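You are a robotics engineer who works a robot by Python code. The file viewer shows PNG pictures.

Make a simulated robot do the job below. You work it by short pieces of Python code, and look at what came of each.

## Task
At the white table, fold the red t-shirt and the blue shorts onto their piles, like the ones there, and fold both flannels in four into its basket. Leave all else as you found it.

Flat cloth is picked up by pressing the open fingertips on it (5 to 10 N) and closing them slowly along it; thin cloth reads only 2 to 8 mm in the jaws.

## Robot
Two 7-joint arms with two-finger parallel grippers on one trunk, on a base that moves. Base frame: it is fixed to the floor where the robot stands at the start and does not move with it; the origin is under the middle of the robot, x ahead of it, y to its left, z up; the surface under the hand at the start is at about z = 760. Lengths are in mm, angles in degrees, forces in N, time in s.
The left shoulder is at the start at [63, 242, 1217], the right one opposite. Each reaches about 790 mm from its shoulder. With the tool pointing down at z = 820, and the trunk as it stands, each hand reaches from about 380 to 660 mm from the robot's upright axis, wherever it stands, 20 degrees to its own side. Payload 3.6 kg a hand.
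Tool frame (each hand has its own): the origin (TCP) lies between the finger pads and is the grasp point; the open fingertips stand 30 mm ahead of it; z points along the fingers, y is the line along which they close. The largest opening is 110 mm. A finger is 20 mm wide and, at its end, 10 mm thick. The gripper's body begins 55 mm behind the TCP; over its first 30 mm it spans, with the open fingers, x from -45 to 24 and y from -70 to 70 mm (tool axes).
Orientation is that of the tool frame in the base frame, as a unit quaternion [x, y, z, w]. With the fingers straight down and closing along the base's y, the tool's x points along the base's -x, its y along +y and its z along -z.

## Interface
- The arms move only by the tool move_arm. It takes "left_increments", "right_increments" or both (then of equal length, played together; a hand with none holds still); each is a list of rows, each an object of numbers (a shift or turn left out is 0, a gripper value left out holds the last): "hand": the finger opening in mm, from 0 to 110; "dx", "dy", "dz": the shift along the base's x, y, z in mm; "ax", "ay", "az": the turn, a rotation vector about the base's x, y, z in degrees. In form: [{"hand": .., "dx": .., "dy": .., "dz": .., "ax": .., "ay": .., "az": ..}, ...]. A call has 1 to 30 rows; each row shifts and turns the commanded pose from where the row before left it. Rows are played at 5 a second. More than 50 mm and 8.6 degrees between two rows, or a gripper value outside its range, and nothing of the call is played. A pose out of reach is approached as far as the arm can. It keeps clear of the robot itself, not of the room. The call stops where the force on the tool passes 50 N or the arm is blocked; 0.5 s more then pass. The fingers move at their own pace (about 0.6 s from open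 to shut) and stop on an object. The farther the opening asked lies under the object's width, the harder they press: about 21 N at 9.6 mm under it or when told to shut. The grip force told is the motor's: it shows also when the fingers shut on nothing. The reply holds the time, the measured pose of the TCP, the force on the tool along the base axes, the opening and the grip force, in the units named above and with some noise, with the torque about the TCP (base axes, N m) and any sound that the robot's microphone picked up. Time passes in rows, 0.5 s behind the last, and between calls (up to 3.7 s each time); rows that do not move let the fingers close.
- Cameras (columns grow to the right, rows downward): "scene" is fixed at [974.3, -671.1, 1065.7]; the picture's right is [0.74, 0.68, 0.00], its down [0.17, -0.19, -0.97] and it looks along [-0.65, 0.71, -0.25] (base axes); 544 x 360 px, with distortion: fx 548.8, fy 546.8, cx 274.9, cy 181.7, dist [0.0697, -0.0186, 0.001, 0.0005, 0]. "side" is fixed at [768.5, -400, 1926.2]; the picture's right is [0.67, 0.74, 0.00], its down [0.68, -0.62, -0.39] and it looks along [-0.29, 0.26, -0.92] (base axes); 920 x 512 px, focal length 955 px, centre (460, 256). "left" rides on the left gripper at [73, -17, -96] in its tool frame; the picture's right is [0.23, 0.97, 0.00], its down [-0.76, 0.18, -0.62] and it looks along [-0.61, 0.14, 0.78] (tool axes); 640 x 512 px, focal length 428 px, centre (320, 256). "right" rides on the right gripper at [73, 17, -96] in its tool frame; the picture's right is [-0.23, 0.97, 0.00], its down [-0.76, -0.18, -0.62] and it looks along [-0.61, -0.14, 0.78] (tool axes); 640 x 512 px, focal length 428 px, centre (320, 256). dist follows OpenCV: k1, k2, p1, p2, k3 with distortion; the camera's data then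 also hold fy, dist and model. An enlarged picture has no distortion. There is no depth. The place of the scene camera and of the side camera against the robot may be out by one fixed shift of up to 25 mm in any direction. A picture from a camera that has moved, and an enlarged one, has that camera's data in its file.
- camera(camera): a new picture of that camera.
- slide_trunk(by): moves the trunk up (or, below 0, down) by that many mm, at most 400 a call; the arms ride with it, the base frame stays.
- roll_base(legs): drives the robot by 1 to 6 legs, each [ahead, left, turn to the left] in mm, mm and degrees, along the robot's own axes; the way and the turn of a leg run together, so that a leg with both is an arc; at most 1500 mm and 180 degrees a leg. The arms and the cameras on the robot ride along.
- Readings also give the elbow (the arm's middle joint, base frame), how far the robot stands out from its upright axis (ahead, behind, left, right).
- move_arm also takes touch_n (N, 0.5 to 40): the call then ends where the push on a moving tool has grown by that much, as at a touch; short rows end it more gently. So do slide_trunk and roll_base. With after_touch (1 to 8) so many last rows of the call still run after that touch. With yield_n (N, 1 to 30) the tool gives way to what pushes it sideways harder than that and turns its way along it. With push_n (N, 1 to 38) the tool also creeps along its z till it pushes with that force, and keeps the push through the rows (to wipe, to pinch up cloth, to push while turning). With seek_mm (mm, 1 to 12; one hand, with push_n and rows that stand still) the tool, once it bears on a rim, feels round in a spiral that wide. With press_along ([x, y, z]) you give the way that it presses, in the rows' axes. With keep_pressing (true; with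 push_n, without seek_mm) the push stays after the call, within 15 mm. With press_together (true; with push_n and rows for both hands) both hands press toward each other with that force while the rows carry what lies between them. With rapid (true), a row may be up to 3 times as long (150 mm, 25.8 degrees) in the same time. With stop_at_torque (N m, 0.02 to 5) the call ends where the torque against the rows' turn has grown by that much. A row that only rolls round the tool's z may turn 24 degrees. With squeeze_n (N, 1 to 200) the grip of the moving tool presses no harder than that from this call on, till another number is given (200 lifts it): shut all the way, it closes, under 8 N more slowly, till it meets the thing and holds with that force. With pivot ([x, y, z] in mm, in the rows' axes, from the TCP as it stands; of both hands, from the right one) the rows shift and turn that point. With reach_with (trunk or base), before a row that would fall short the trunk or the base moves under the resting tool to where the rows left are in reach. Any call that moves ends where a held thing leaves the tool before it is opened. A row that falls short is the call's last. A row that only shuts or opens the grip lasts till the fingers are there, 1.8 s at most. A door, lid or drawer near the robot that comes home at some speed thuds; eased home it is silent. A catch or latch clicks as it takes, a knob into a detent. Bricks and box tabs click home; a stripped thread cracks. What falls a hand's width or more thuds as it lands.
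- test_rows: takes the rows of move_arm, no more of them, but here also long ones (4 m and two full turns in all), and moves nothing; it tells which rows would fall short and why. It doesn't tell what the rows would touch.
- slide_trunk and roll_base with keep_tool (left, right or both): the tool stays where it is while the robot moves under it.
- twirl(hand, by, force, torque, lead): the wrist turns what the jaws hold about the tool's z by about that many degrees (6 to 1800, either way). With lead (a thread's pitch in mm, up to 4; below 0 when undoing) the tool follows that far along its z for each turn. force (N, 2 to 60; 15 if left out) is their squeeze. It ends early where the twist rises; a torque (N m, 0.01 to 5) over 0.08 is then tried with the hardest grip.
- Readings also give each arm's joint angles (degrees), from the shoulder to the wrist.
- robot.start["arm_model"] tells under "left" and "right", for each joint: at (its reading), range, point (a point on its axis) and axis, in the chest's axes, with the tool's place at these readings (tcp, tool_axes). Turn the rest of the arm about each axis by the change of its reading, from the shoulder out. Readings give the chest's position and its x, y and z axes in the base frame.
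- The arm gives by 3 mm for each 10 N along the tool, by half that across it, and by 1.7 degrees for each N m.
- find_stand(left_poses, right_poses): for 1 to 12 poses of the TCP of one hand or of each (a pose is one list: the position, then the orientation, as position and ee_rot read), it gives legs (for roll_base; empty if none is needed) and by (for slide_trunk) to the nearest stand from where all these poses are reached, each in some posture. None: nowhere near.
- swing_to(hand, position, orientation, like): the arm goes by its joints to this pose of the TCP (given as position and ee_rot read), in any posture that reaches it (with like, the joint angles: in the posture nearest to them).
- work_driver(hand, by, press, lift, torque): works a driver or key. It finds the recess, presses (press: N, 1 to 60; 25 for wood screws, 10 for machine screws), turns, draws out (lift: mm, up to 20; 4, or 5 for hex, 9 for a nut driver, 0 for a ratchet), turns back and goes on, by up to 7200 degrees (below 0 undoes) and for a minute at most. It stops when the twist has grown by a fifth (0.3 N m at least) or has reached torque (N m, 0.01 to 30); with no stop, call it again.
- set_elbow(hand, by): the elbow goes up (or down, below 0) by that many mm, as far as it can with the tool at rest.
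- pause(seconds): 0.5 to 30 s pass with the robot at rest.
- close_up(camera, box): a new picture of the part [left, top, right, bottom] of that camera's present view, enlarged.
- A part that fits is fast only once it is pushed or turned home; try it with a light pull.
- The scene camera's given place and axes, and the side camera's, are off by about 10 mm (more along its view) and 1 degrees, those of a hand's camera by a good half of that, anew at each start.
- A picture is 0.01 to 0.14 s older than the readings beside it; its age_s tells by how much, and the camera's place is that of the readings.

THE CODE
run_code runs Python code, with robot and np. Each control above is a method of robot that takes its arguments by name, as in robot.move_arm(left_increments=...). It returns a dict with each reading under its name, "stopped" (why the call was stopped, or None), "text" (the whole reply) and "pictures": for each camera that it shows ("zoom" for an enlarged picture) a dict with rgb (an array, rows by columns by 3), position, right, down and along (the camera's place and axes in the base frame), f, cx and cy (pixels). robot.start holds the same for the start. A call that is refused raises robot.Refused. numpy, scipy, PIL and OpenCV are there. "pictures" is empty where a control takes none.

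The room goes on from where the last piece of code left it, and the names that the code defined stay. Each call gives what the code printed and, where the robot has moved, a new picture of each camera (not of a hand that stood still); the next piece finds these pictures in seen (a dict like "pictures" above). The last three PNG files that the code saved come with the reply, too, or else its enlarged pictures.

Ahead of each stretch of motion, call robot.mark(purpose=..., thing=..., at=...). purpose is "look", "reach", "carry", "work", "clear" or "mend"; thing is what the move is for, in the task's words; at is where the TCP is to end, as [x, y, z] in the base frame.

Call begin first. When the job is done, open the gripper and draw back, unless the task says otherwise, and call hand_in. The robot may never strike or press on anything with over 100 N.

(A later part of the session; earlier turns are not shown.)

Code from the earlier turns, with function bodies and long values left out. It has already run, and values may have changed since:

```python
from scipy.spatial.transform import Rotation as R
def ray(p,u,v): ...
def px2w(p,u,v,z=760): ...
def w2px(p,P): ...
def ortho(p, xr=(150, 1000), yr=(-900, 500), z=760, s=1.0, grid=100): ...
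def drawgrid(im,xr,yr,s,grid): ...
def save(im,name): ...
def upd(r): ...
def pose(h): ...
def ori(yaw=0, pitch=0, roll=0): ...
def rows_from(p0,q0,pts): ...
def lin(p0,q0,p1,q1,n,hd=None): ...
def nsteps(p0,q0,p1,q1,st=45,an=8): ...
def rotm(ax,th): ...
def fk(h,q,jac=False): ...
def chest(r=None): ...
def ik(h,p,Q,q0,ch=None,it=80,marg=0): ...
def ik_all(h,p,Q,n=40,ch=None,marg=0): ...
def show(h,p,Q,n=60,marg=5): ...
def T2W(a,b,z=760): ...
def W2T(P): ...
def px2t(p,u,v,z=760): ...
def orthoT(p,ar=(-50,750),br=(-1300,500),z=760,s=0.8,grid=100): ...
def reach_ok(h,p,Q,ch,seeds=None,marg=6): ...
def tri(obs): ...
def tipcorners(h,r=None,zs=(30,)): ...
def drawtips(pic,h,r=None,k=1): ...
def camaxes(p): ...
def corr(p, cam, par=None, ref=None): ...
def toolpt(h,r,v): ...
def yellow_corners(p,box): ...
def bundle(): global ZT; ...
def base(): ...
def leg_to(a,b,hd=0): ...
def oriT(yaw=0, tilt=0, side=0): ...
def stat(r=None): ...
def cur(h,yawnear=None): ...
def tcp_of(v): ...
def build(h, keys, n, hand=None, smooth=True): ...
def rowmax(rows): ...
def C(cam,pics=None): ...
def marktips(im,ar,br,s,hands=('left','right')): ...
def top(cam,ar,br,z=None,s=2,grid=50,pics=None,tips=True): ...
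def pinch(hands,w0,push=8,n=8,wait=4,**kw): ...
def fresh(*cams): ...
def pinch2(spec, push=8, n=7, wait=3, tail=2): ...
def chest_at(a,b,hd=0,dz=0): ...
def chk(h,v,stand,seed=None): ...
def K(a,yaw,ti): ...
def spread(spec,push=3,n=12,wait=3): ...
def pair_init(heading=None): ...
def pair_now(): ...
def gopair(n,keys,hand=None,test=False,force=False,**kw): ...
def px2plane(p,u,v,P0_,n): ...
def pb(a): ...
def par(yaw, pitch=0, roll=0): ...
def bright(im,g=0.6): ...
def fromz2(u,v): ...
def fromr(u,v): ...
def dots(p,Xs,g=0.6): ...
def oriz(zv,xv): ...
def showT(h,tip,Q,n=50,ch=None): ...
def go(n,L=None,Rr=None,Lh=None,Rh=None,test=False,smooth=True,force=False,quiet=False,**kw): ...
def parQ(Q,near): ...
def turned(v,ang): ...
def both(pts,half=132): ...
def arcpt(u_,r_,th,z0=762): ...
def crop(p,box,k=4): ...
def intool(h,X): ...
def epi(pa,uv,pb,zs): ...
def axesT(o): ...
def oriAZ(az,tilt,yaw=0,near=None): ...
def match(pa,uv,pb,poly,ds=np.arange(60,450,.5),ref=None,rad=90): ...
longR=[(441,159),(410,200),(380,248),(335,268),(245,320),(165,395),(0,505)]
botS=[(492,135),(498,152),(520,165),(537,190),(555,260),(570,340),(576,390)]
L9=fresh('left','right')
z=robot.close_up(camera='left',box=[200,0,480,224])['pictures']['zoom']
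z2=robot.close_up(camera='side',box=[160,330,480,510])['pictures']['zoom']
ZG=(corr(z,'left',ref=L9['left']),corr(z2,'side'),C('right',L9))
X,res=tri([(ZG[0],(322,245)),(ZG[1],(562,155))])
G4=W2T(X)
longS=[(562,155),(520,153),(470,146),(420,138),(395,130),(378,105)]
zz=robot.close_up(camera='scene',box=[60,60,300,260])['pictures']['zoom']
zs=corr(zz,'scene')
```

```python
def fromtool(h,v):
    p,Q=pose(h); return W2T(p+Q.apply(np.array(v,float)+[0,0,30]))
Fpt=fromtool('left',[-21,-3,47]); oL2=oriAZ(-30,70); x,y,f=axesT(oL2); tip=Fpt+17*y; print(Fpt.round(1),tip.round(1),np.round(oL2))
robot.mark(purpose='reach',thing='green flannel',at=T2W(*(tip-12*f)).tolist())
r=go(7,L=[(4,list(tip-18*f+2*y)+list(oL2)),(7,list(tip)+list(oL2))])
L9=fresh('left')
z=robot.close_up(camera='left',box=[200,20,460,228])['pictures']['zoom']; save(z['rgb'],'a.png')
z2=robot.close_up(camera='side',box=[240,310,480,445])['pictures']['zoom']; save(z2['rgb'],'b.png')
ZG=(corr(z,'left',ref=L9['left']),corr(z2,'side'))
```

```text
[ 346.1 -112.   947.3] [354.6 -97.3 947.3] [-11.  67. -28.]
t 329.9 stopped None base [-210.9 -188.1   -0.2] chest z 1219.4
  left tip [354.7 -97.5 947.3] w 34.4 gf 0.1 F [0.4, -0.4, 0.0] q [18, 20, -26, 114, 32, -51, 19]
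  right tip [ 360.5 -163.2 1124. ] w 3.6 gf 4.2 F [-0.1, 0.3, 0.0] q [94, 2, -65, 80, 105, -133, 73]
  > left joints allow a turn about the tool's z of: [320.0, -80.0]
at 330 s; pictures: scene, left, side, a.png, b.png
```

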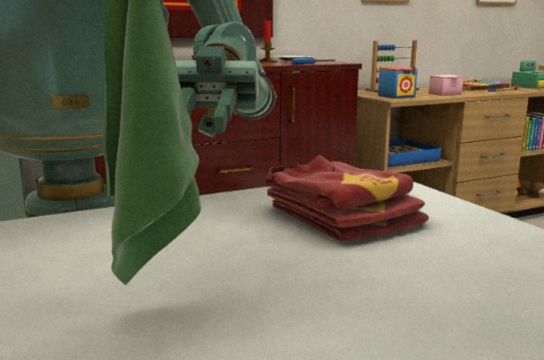

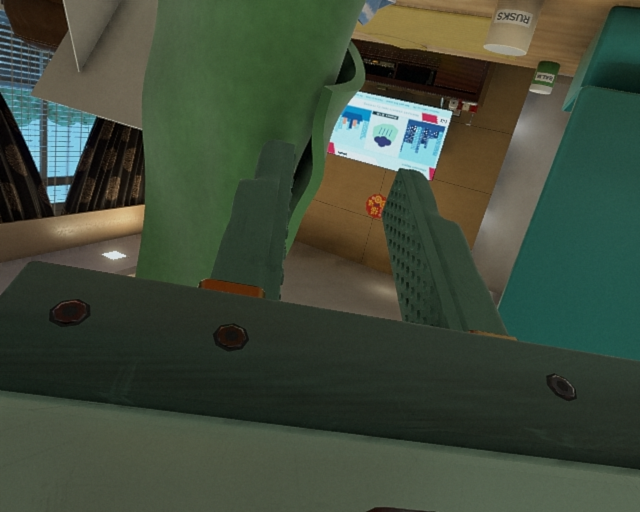

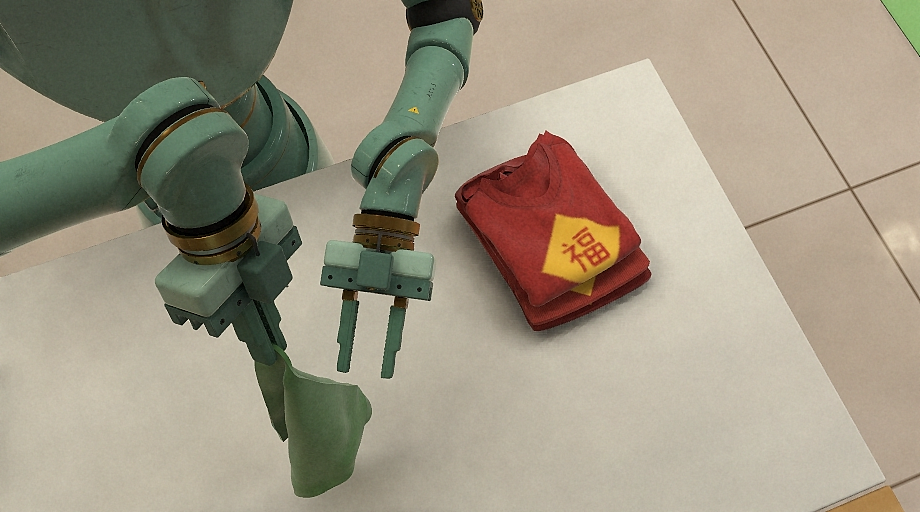

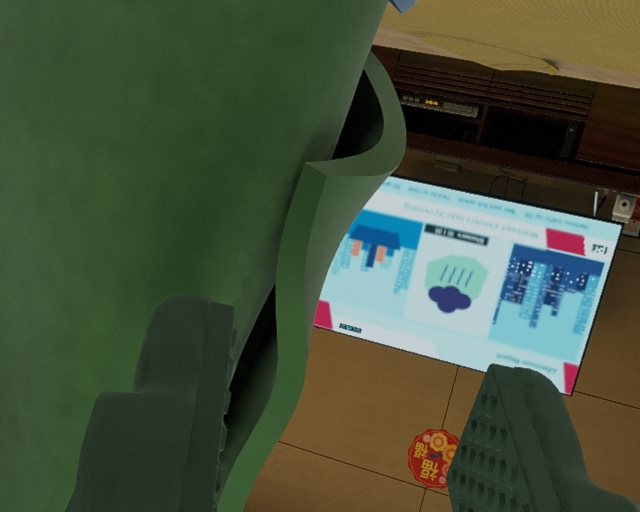

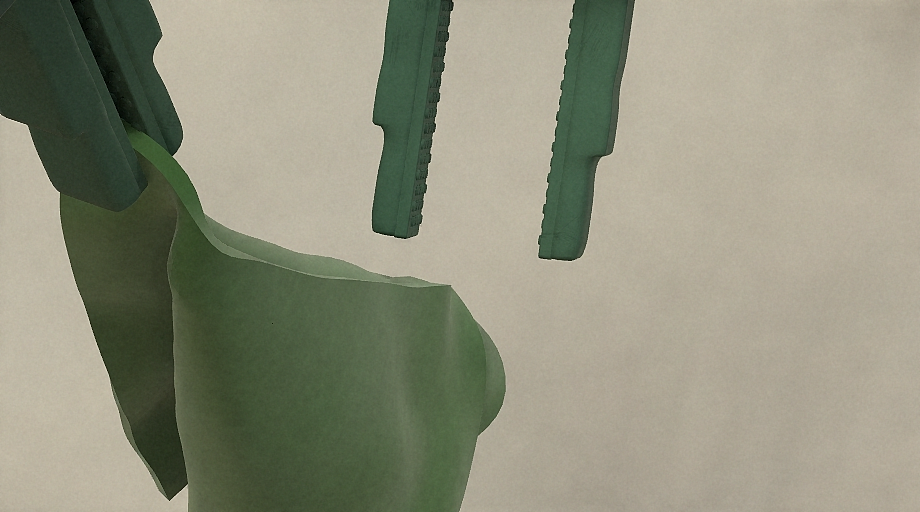

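```python
A=fromtool('left',[0,-17+2,14]); B=fromtool('left',[5,-17+11,28]); oL3=oriAZ(-18,73); x3,y3,f3=axesT(oL3); oLm=oriAZ(-28,70); 
r=go(7,L=[(3,list(A+17*axesT(oLm)[1])+list(oLm)),(7,list(B+17*y3)+list(oL3))])
L9=fresh('left')
z=robot.close_up(camera='left',box=[200,50,460,258])['pictures']['zoom']; save(z['rgb'],'a.png')
z2=robot.close_up(camera='side',box=[240,310,480,445])['pictures']['zoom']; save(z2['rgb'],'b.png')
ZG=(corr(z,'left',ref=L9['left']),corr(z2,'side'))
```

```text
t 331.8 stopped None base [-210.9 -188.1   -0.2] chest z 1219.4
  left tip [378.3 -99.  932.8] w 34.4 gf 0.1 F [0.3, -0.1, 0.3] q [14, 6, -22, 108, 11, -47, 23]
  right tip [ 360.5 -163.4 1124.1] w 3.6 gf 4.6 F [-0.1, 0.4, -0.1] q [94, 2, -65, 80, 105, -133, 73]
  > left joints allow a turn about the tool's z of: [330.0, -30.0]
at 332 s; pictures: scene, left, side, a.png, b.png
```

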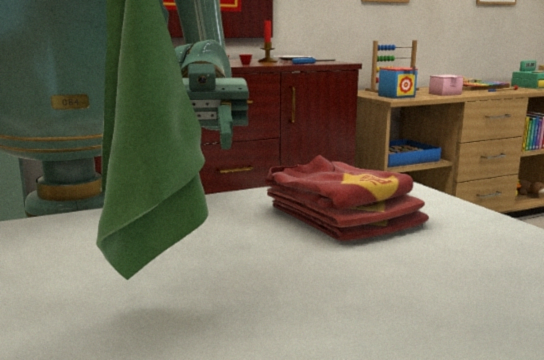

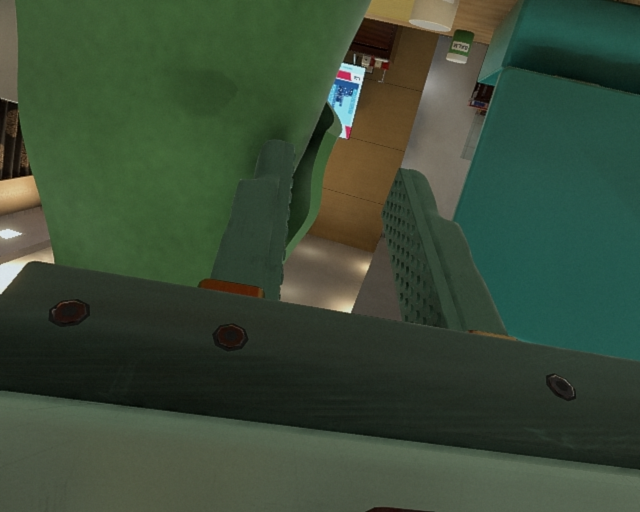

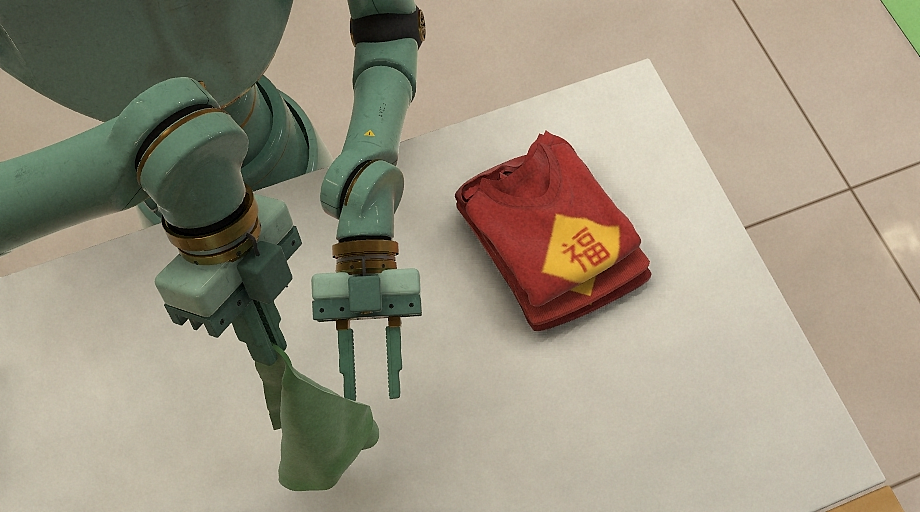

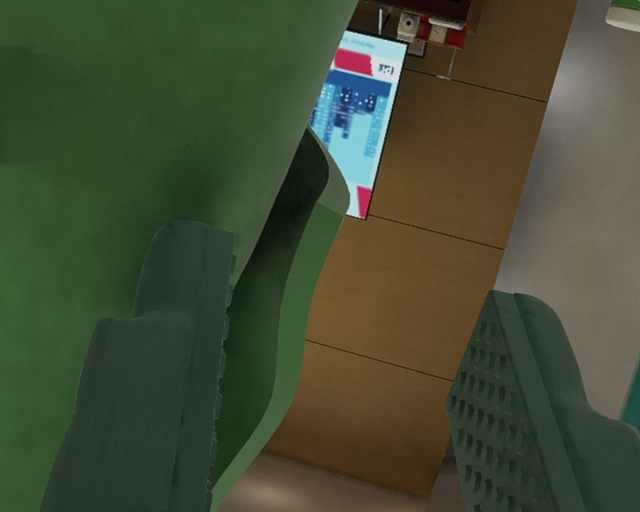

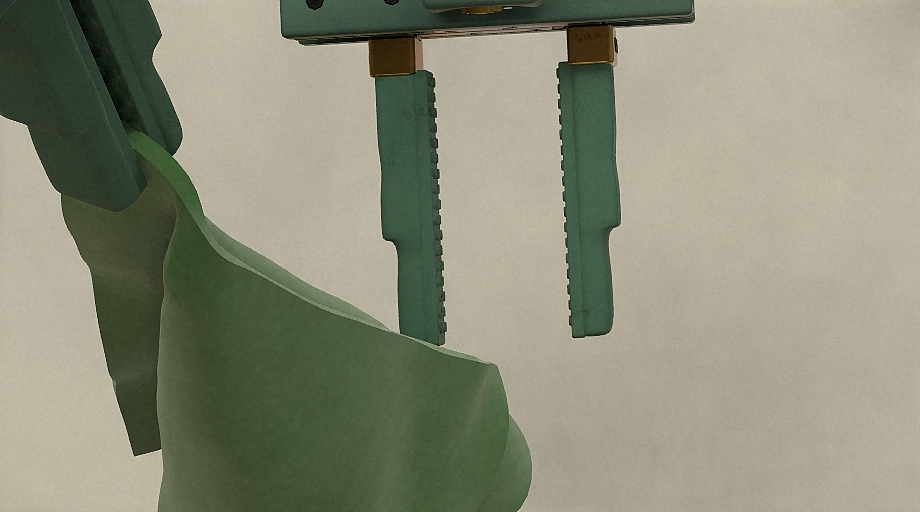

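```python
def look_left(box=[200,50,460,258],sbox=[240,310,480,445]):
    global ZG,L9
    L9=fresh('left')
    z=robot.close_up(camera='left',box=box)['pictures']['zoom']; save(z['rgb'],'a.png')
    z2=robot.close_up(camera='side',box=sbox)['pictures']['zoom']; save(z2['rgb'],'b.png')
    ZG=(corr(z,'left',ref=L9['left']),corr(z2,'side'))
B=fromtool('left',[0,-17+8,2]); oL3=oriAZ(-12,73); x3,y3,f3=axesT(oL3)
r=go(4,L=[(3,list(B+17*y3)+list(oL3)),(4,list(B+17*y3)+list(oL3))])
look_left()
```

```text
t 333.5 stopped None base [-210.9 -188.1   -0.2] chest z 1219.4
  left tip [380.  -91.4 932.7] w 34.4 gf 0.0 F [0.0, 0.4, 0.1] q [12, 1, -20, 108, 3, -48, 25]
  right tip [ 360.5 -163.2 1124. ] w 3.6 gf 5.6 F [-0.3, 0.6, 0.4] q [94, 2, -65, 80, 105, -133, 73]
  > left joints allow a turn about the tool's z of: [340.0, -20.0]
at 334 s; pictures: scene, left, side, a.png, b.png
```

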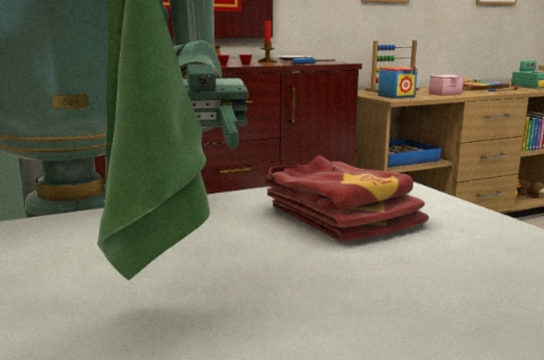

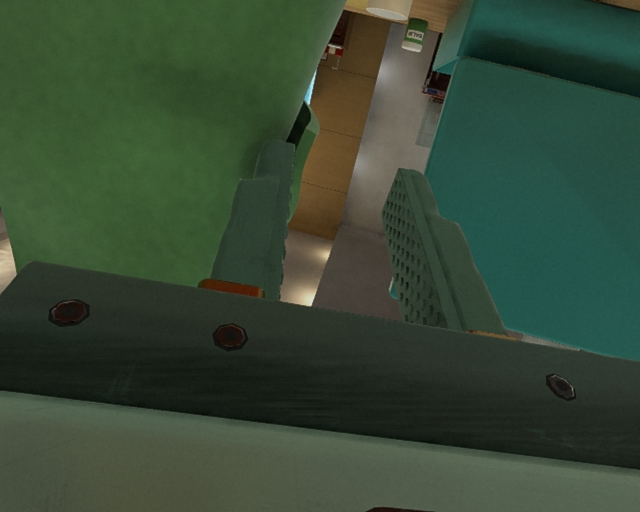

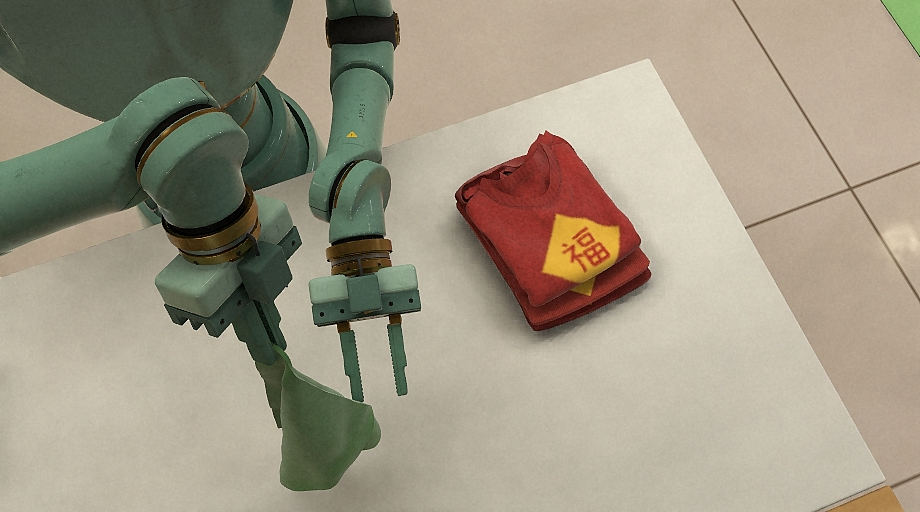

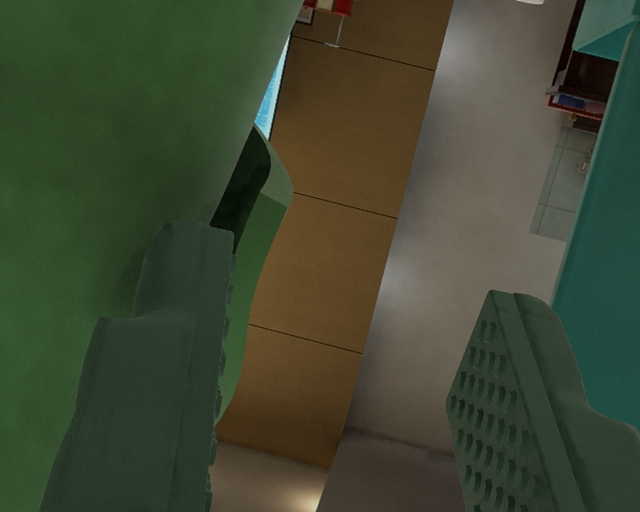

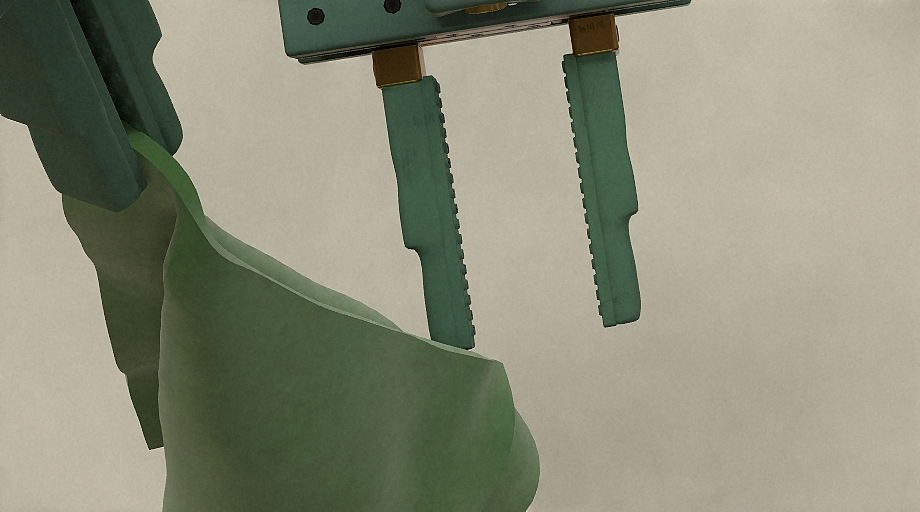

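```python
A=fromtool('left',[0,-5.5,0]); B=fromtool('left',[0,-4.5,14])
r=go(4,L=[(2,list(A)+list(oL3)),(4,list(B)+list(oL3))],smooth=False)
look_left()
```

```text
t 335.2 stopped None base [-210.9 -188.1   -0.2] chest z 1219.4
  left tip [392.5 -99.1 928.5] w 34.4 gf 0.0 F [0.2, 0.1, 0.4] q [14, -1, -20, 105, 1, -46, 24]
  right tip [ 360.6 -163.3 1124. ] w 3.6 gf 4.2 F [-0.3, 0.6, 0.3] q [94, 2, -65, 80, 105, -133, 73]
  > left joints allow a turn about the tool's z of: [340.0, -10.0]
at 336 s; pictures: scene, left, side, a.png, b.png
```

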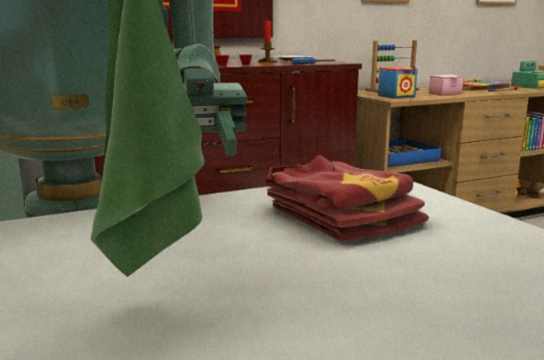

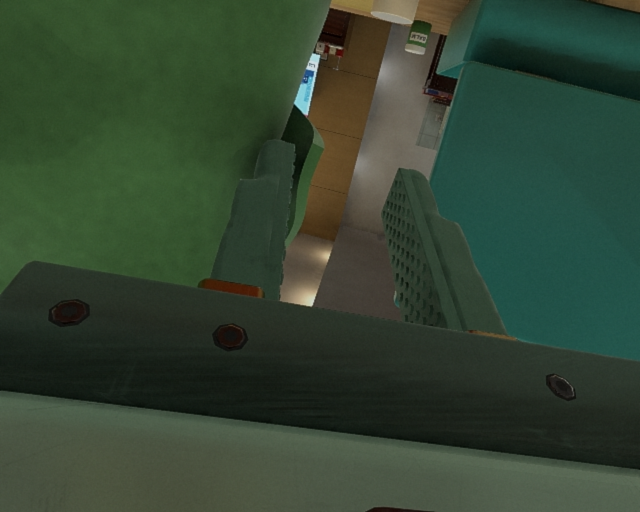

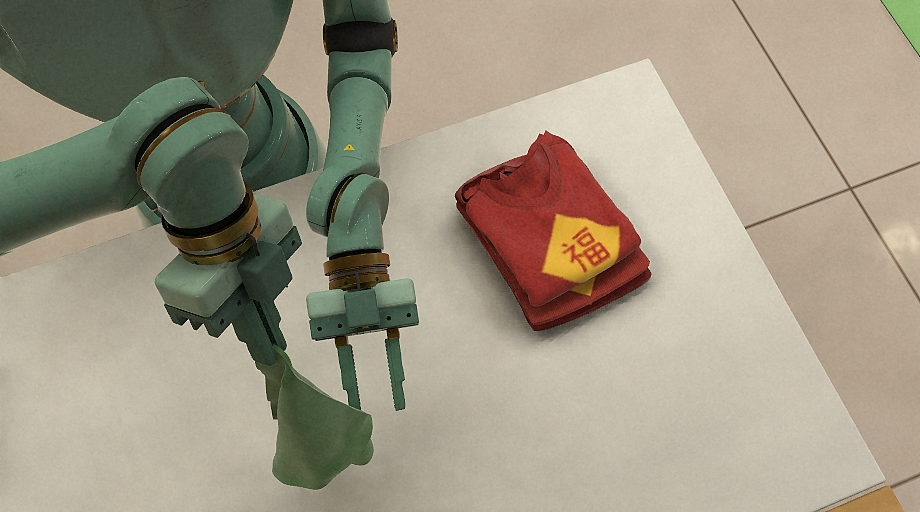

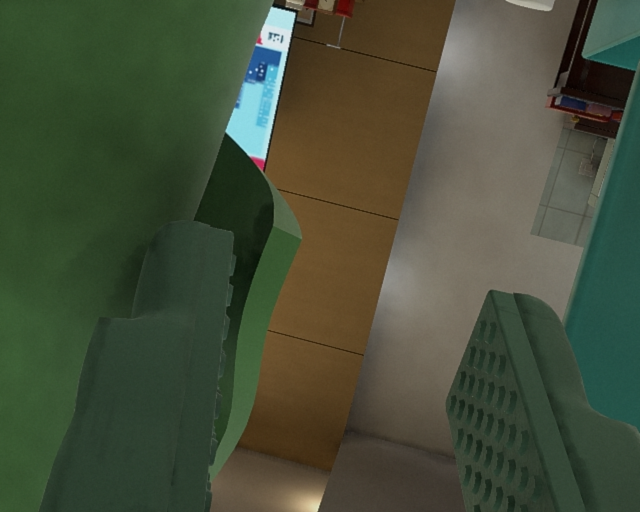

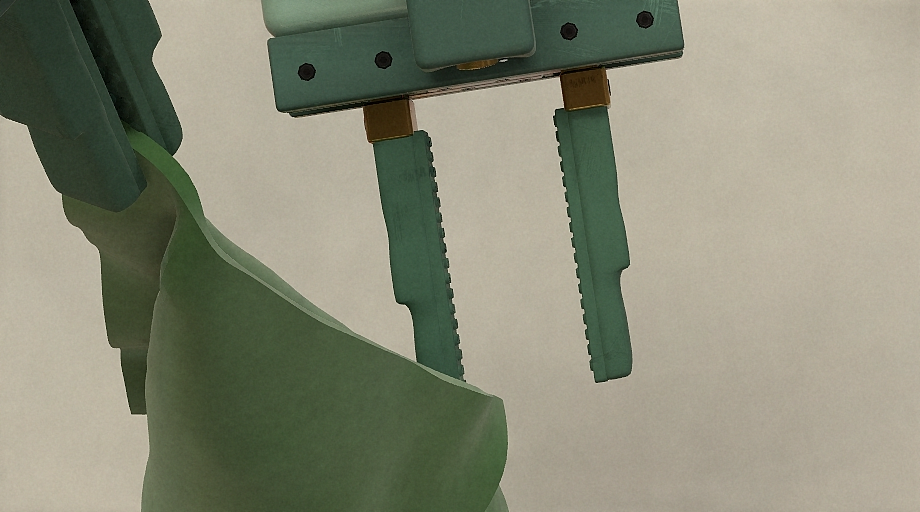

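```python
B=fromtool('left',[-2,10,8])
r=go(5,L=[(5,list(B)+list(oL3))],smooth=False)
look_left()
```

```text
t 337.9 stopped None base [-210.9 -188.1   -0.2] chest z 1219.4
  left tip [403.4 -91.2 927.6] w 34.4 gf 0.2 F [0.1, 0.2, 0.2] q [16, 0, -19, 103, 2, -46, 24]
  right tip [ 360.6 -163.3 1124. ] w 3.6 gf 4.6 F [-0.1, 0.6, 0.2] q [94, 2, -65, 80, 105, -133, 73]
  > left joints allow a turn about the tool's z of: [330.0, -20.0]
at 338 s; pictures: scene, left, side, a.png, b.png
```

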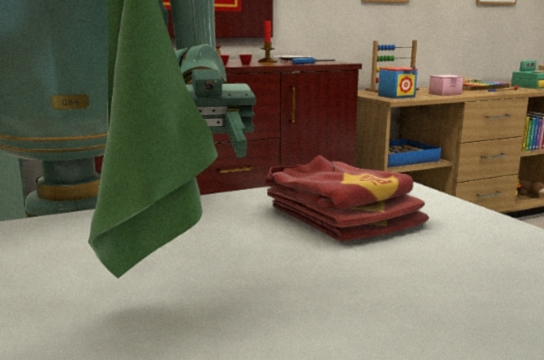

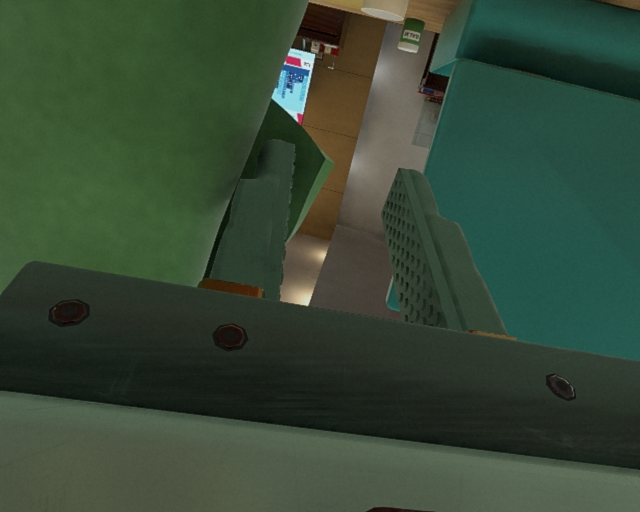

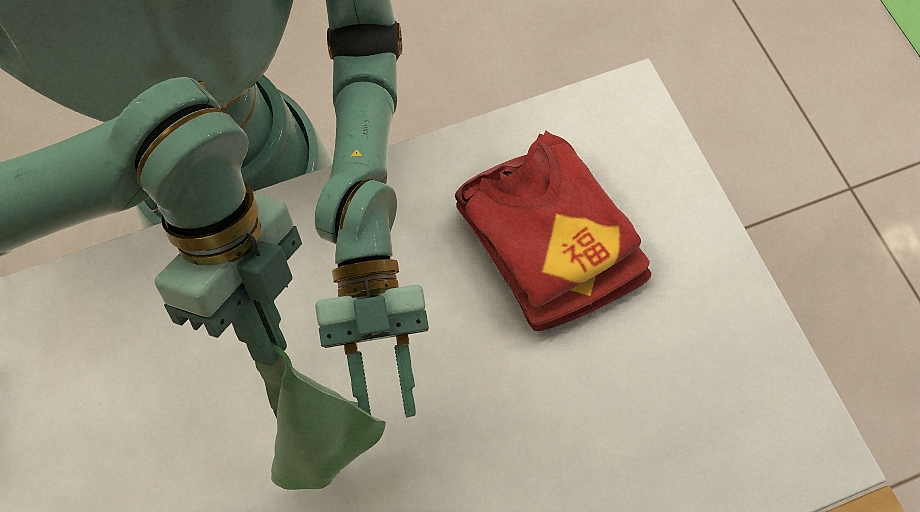

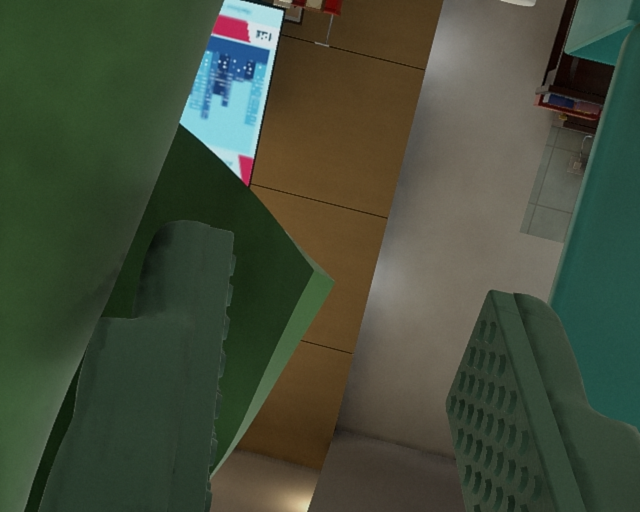

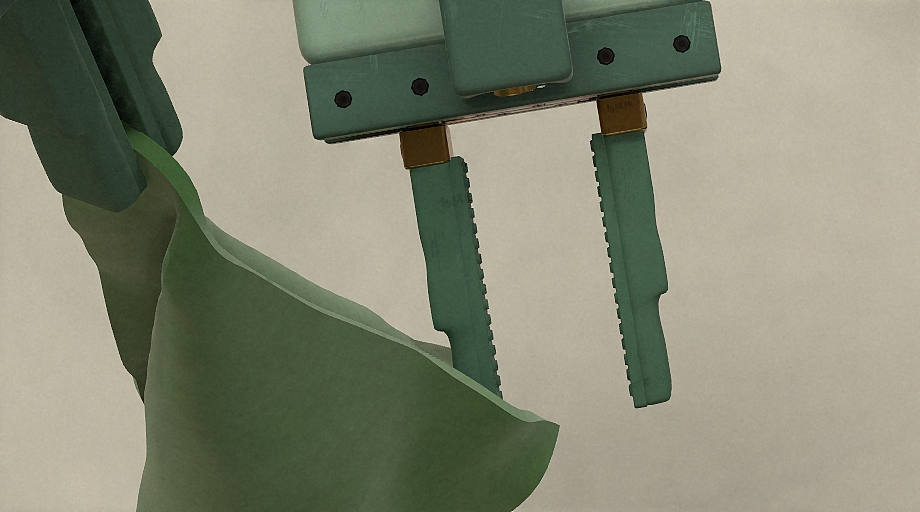

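```python
X,res=tri([(ZG[0],(324,275)),(ZG[1],(557,424))]); print(W2T(X).round(1),res.round(1),intool('left',X).round(1)); G4=W2T(X)
p,Q=pose('left')
for v in ([10,-17,0],[-10,-17,0],[10,17,0],[-10,17,0],[-10,-17,-10],[-10,-17,-20]):
    Xw=p+Q.apply(np.array(v)+[0,0,30.]); print(v,w2px(ZG[0],Xw).round(),w2px(ZG[1],Xw).round())
longS=[(557,424),(528,416),(500,401),(455,371),(412,344),(320,305),(225,255)]
for uv in ((300,325),(270,385),(245,430),(220,470)):
    Pm,dd=match(ZG[0],uv,ZG[1],longS,ref=G4,rad=120); print(uv,dd,intool('left',T2W(*Pm)).round(1))
botS=[(557,424),(550,460),(535,490),(512,511)]
for uv in ((280,225),(240,178),(185,128)):
    Pm,dd=match(ZG[0],uv,ZG[1],botS,ref=G4,rad=120); print('bot',uv,dd,intool('left',T2W(*Pm)).round(1))
```

```text
[399.  -91.3 920.7] [3.1 3.1] [ 7.8 -0.9 -2.1]
[10, -17, 0] [232. 232.] [489. 444.]
[-10, -17, 0] [205. 360.] [485. 449.]
[10, 17, 0] [478. 286.] [612. 424.]
[-10, 17, 0] [433. 407.] [611. 428.]
[-10, -17, -10] [200. 399.] [480. 412.]
[-10, -17, -20] [194. 442.] [474. 374.]
(300, 325) 0.5 [ 2.6 -6.4 -6.8]
(270, 385) 0.3 [-6.1 -8.4 -9. ]
(245, 430) 0.2 [-12.6 -10.5 -11.6]
(220, 470) 0.6 [-18.2 -12.7 -13.9]
bot (280, 225) 0.5 [  5.1 -10.2  16.1]
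bot (240, 178) 12.0 [  9.5 -17.   19. ]
bot (185, 128) 43.7 [ 14.9 -25.7  18.2]
at 338 s; pictures: none, as the robot has not moved
```

```python
B=fromtool('left',[-10-13,-17-7,6]); oL4=oriAZ(-36,86); x4,y4,f4=axesT(oL4)
r=go(6,L=[(6,list(B+17*y4+10*x4)+list(oL4))],smooth=False)
look_left(sbox=[250,340,490,475])
```

```text
t 341.8 stopped None base [-210.8 -188.1   -0.2] chest z 1219.4
  left tip [ 420.4 -101.9  937.8] w 34.4 gf 0.1 F [0.4, -0.7, -0.1] q [33, 28, -43, 90, 26, -6, 14]
  right tip [ 360.9 -163.1 1123.8] w 3.6 gf 5.0 F [-0.1, 0.0, 0.3] q [94, 2, -65, 80, 105, -133, 73]
  > left joints allow a turn about the tool's z of: [350.0, -220.0]
at 342 s; pictures: scene, left, side, a.png, b.png
```

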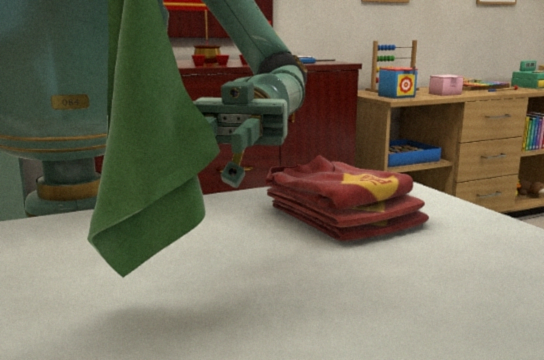

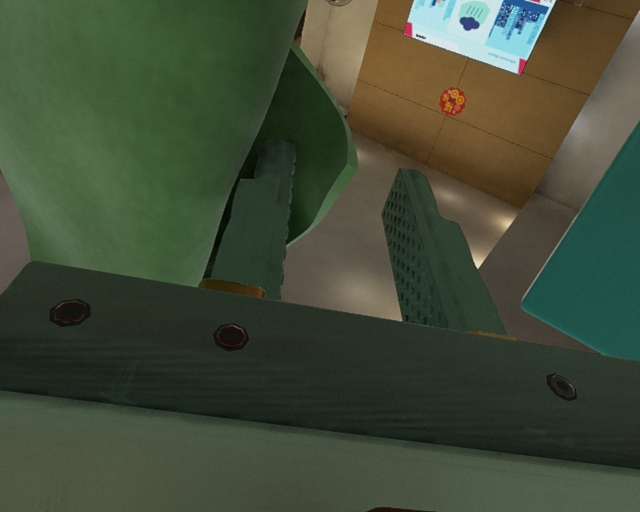

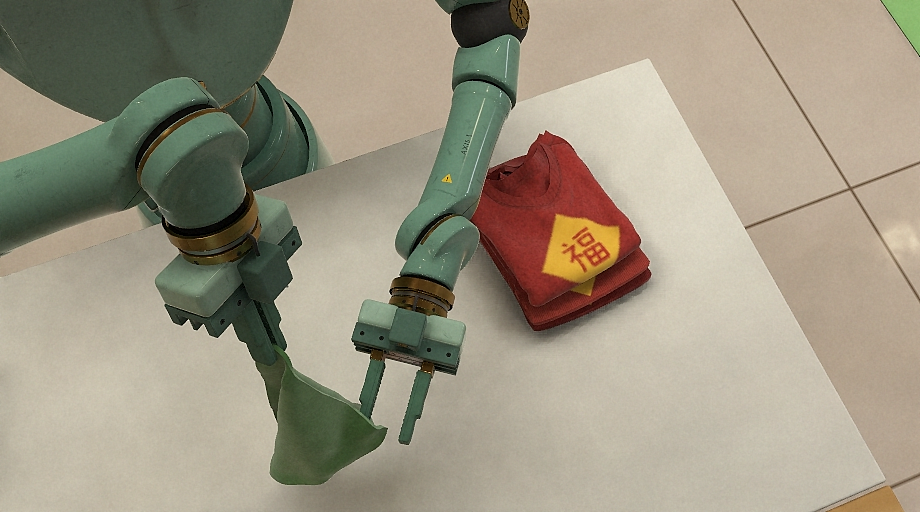

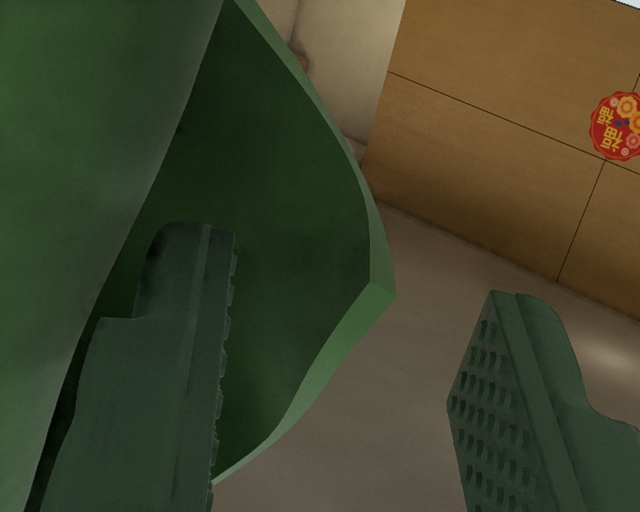

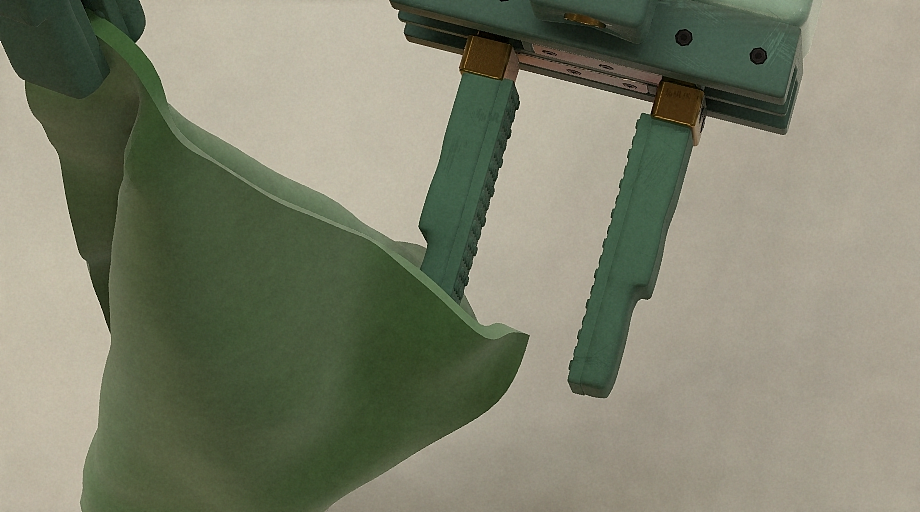

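```python
B=fromtool('left',[1,-8,2])
r=go(6,L=[(4,list(B)+list(oL4)),(6,list(B)+list(oL4))],Lh=[(1,28),(4,0),(6,0)])
look_left(sbox=[250,340,490,475])
```

```text
t 345.3 stopped None base [-210.9 -188.1   -0.2] chest z 1219.4
  left tip [ 416.8 -109.8  937.5] w 2.8 gf 20.7 F [0.2, -0.3, 0.2] q [32, 27, -42, 90, 26, -8, 14]
  right tip [ 360.6 -163.3 1124. ] w 3.6 gf 5.0 F [-0.2, 0.5, 0.4] q [94, 2, -65, 80, 105, -133, 73]
  > left joints allow a turn about the tool's z of: [350.0, -220.0]
at 346 s; pictures: scene, left, side, a.png, b.png
```

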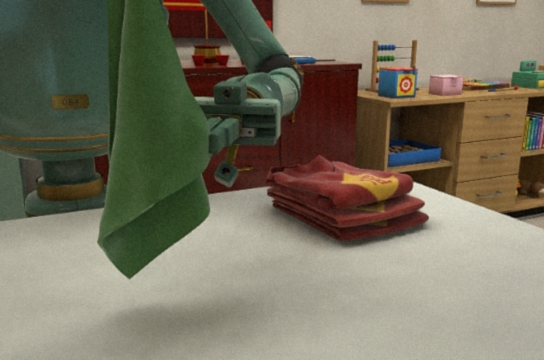

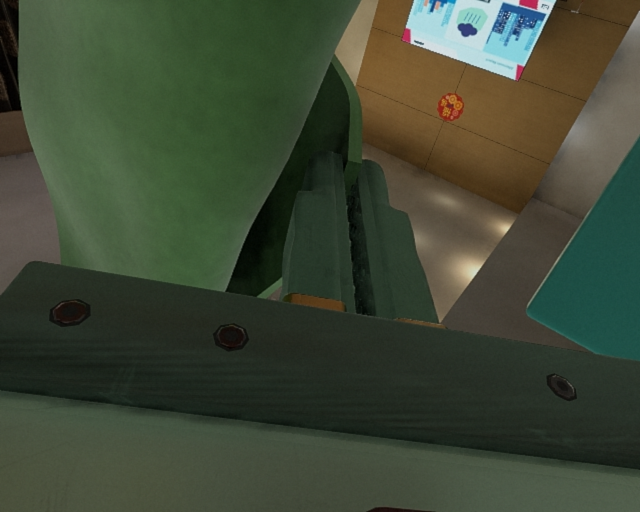

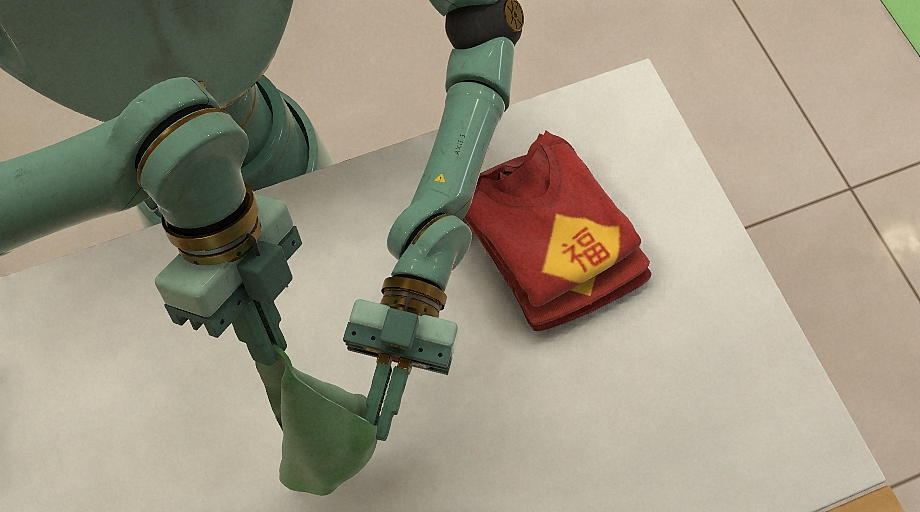

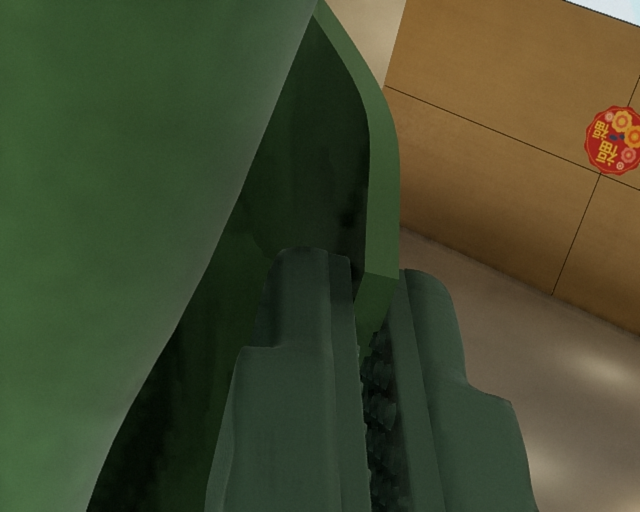

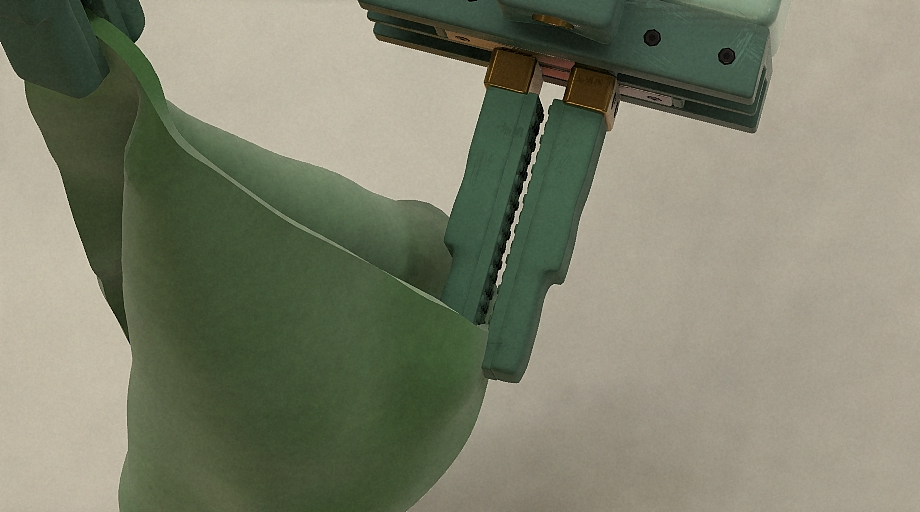

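```python
from scipy.spatial.transform import Slerp
def spreadkeys(n,mid,sep,oLe,oRe,lift=0):
    l=cur('left'); r_=cur('right'); m0=(l[:3]+r_[:3])/2; d0=l[:3]-r_[:3]; s0=np.linalg.norm(d0); d0/=s0; d1=np.array([0,1.,0])
    SL=Slerp([0,1],R.concatenate([oriT(*l[3:]),oriT(*oLe)])); SR=Slerp([0,1],R.concatenate([oriT(*r_[3:]),oriT(*oRe)]))
    om=np.arccos(d0@d1); KL=[];KR=[]; yl=l[3]; yr=r_[3]
    for i in range(1,n+1):
        u=i/n; t=0.5*u+0.5*(3*u*u-2*u**3)
        d=(np.sin((1-t)*om)*d0+np.sin(t*om)*d1)/np.sin(om); m=m0+(np.array(mid)-m0)*t+[0,0,lift*4*t*(1-t)]; s=s0+(sep-s0)*t-8*4*t*(1-t)
        a=parQ(SL(t),yl); b=parQ(SR(t),yr); yl=a[0]; yr=b[0]
        KL.append((i,list(m+d*s/2)+list(a))); KR.append((i,list(m-d*s/2)+list(b)))
    return KL,KR
KL,KR=spreadkeys(16,[262,-188,1040],204,[-90,26,0],[90,26,0],lift=20)
print(np.round(KL[7][1]),np.round(KR[7][1]))
robot.mark(purpose='work',thing='green flannel',at=T2W(249,-86,1067).tolist())
r=go(16,L=KL,Rr=KR)
```

```text
[342. -85. 999. -55.  45. -28.] [ 308. -240. 1112.   66.   26.    0.]
t 349.8 stopped None base [-210.9 -188.1   -0.2] chest z 1218.6
  left tip [ 261.9  -85.8 1039.2] w 2.8 gf 21.1 F [0.4, 0.1, 0.1] q [92, 33, -80, 123, 105, -120, 37]
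  right tip [ 261.7 -289.1 1040.5] w 3.6 gf 4.4 F [-0.5, 0.3, 0.4] q [79, 30, -66, 123, 109, -138, 42]
  > left joints allow a turn about the tool's z of: [220.0, -140.0] | right joints allow a turn about the tool's z of: [140.0, -220.0]
at 350 s; pictures: scene, right, left, side
```

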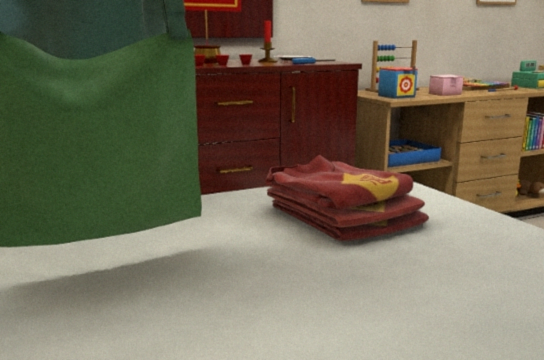

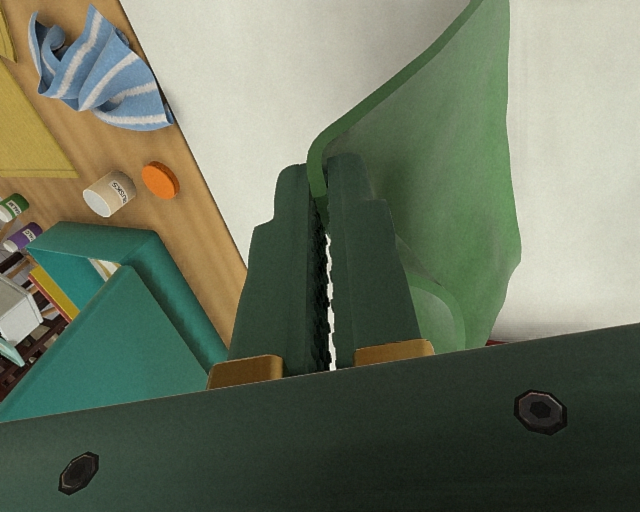

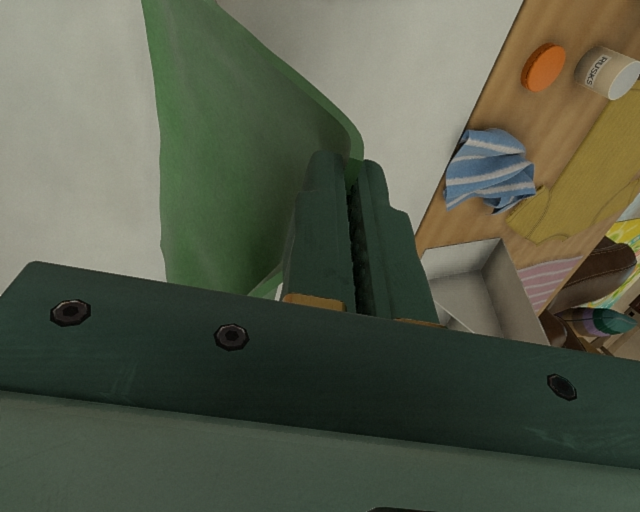

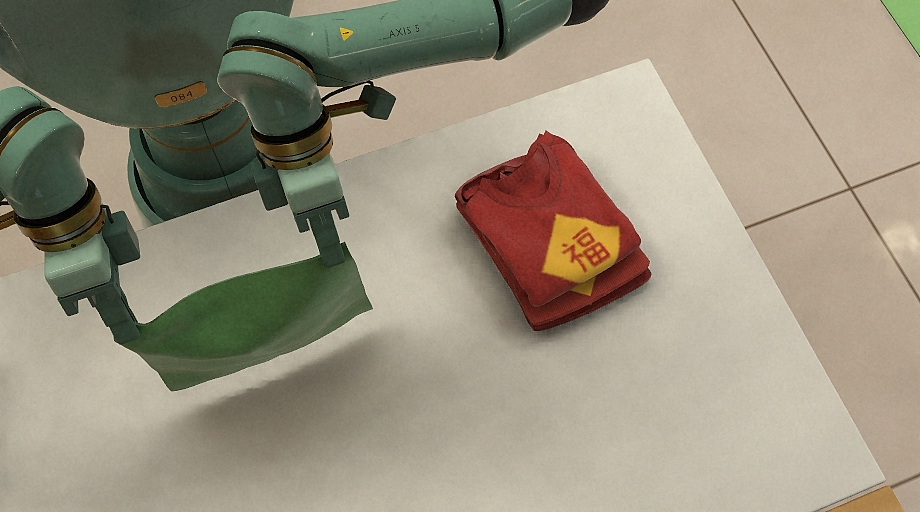

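```python
F=fresh('side','scene','left','right')
sd=C('side',F); sc=C('scene',F)
z2=robot.close_up(camera='side',box=[80,220,400,400])['pictures']['zoom']; save(z2['rgb'],'b.png')
z=robot.close_up(camera='scene',box=[0,0,330,260])['pictures']['zoom']; save(z['rgb'],'a.png')
X,res=tri([(sd,(372,309)),(sc,(201,216))]); print(W2T(X).round(1),res.round(1)); zb=X[2]
print(W2T(px2w(sd,173,391,zb)).round(1))
X,res=tri([(sd,(345,243)),(sc,(191,31))]); print('topL',W2T(X).round(1),res.round(1))
for uv in ((100,57),(60,56),(130,48)):
    print(uv,match(sc,uv,sd,[(140,325),(160,312),(185,295),(220,281),(260,270),(300,262),(320,256)],ds=np.arange(400,1200,1.),ref=[262,-188,1030],rad=150))
```

```text
[231.  -55.1 797.9] [0.5 0.5]
[ 242.6 -308.3  797.9]
topL [ 251.5  -66.9 1049.4] [0.6 0.6]
(100, 57) (array([ 232., -174., 1018.]), np.float64(0.2))
(60, 56) (array([ 233., -218., 1019.]), np.float64(0.1))
(130, 48) (array([ 241., -140., 1029.]), np.float64(0.1))
at 351 s; pictures: b.png, a.png
```

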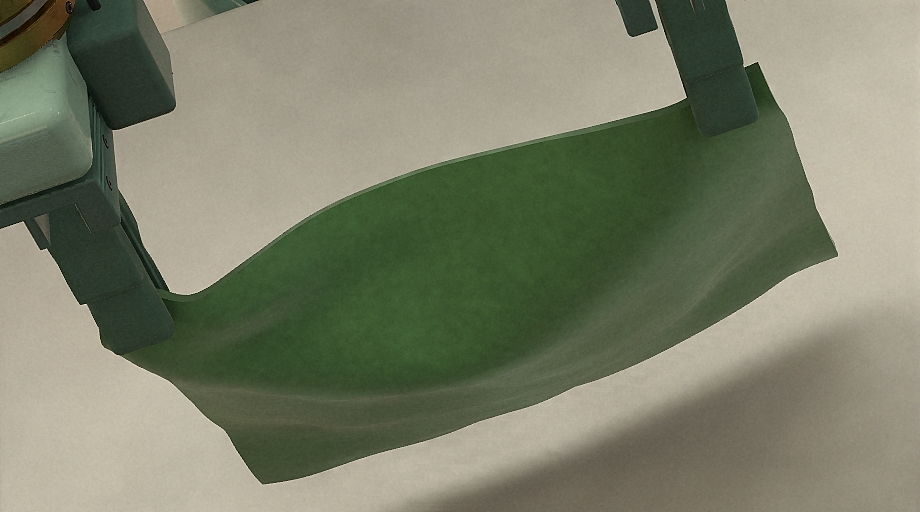

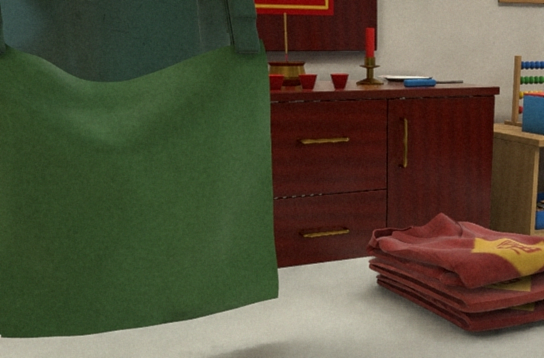

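```python
pts=[(3,280,-187,1005,0,26,0),(6,322,-187,958,0,26,0),(11,385,-187,890,0,28,0),(15,350,-187,866,0,38,0),(20,298,-187,822,0,48,0),(23,277,-187,797,0,52,0)]
KL,KR=both(pts,111)
robot.mark(purpose='work',thing='green flannel',at=T2W(253,-76,815).tolist())
r=go(23,L=KL,Rr=KR)
```

```text
t 355.8 stopped None base [-210.8 -188.1   -0.2] chest z 1219.7
  left tip [276.6 -76.4 797.5] w 2.8 gf 21.1 F [0.4, 0.0, 0.2] q [50, 32, -92, 108, 17, -92, 32]
  right tip [ 276.3 -298.5  796.3] w 3.6 gf 4.3 F [-0.2, 1.1, 0.4] q [33, 31, -72, 108, 9, -86, 14]
  > left joints allow a turn about the tool's z of: [250.0, -220.0] | right joints allow a turn about the tool's z of: [160.0, -250.0]
at 356 s; pictures: scene, right, left, side
```

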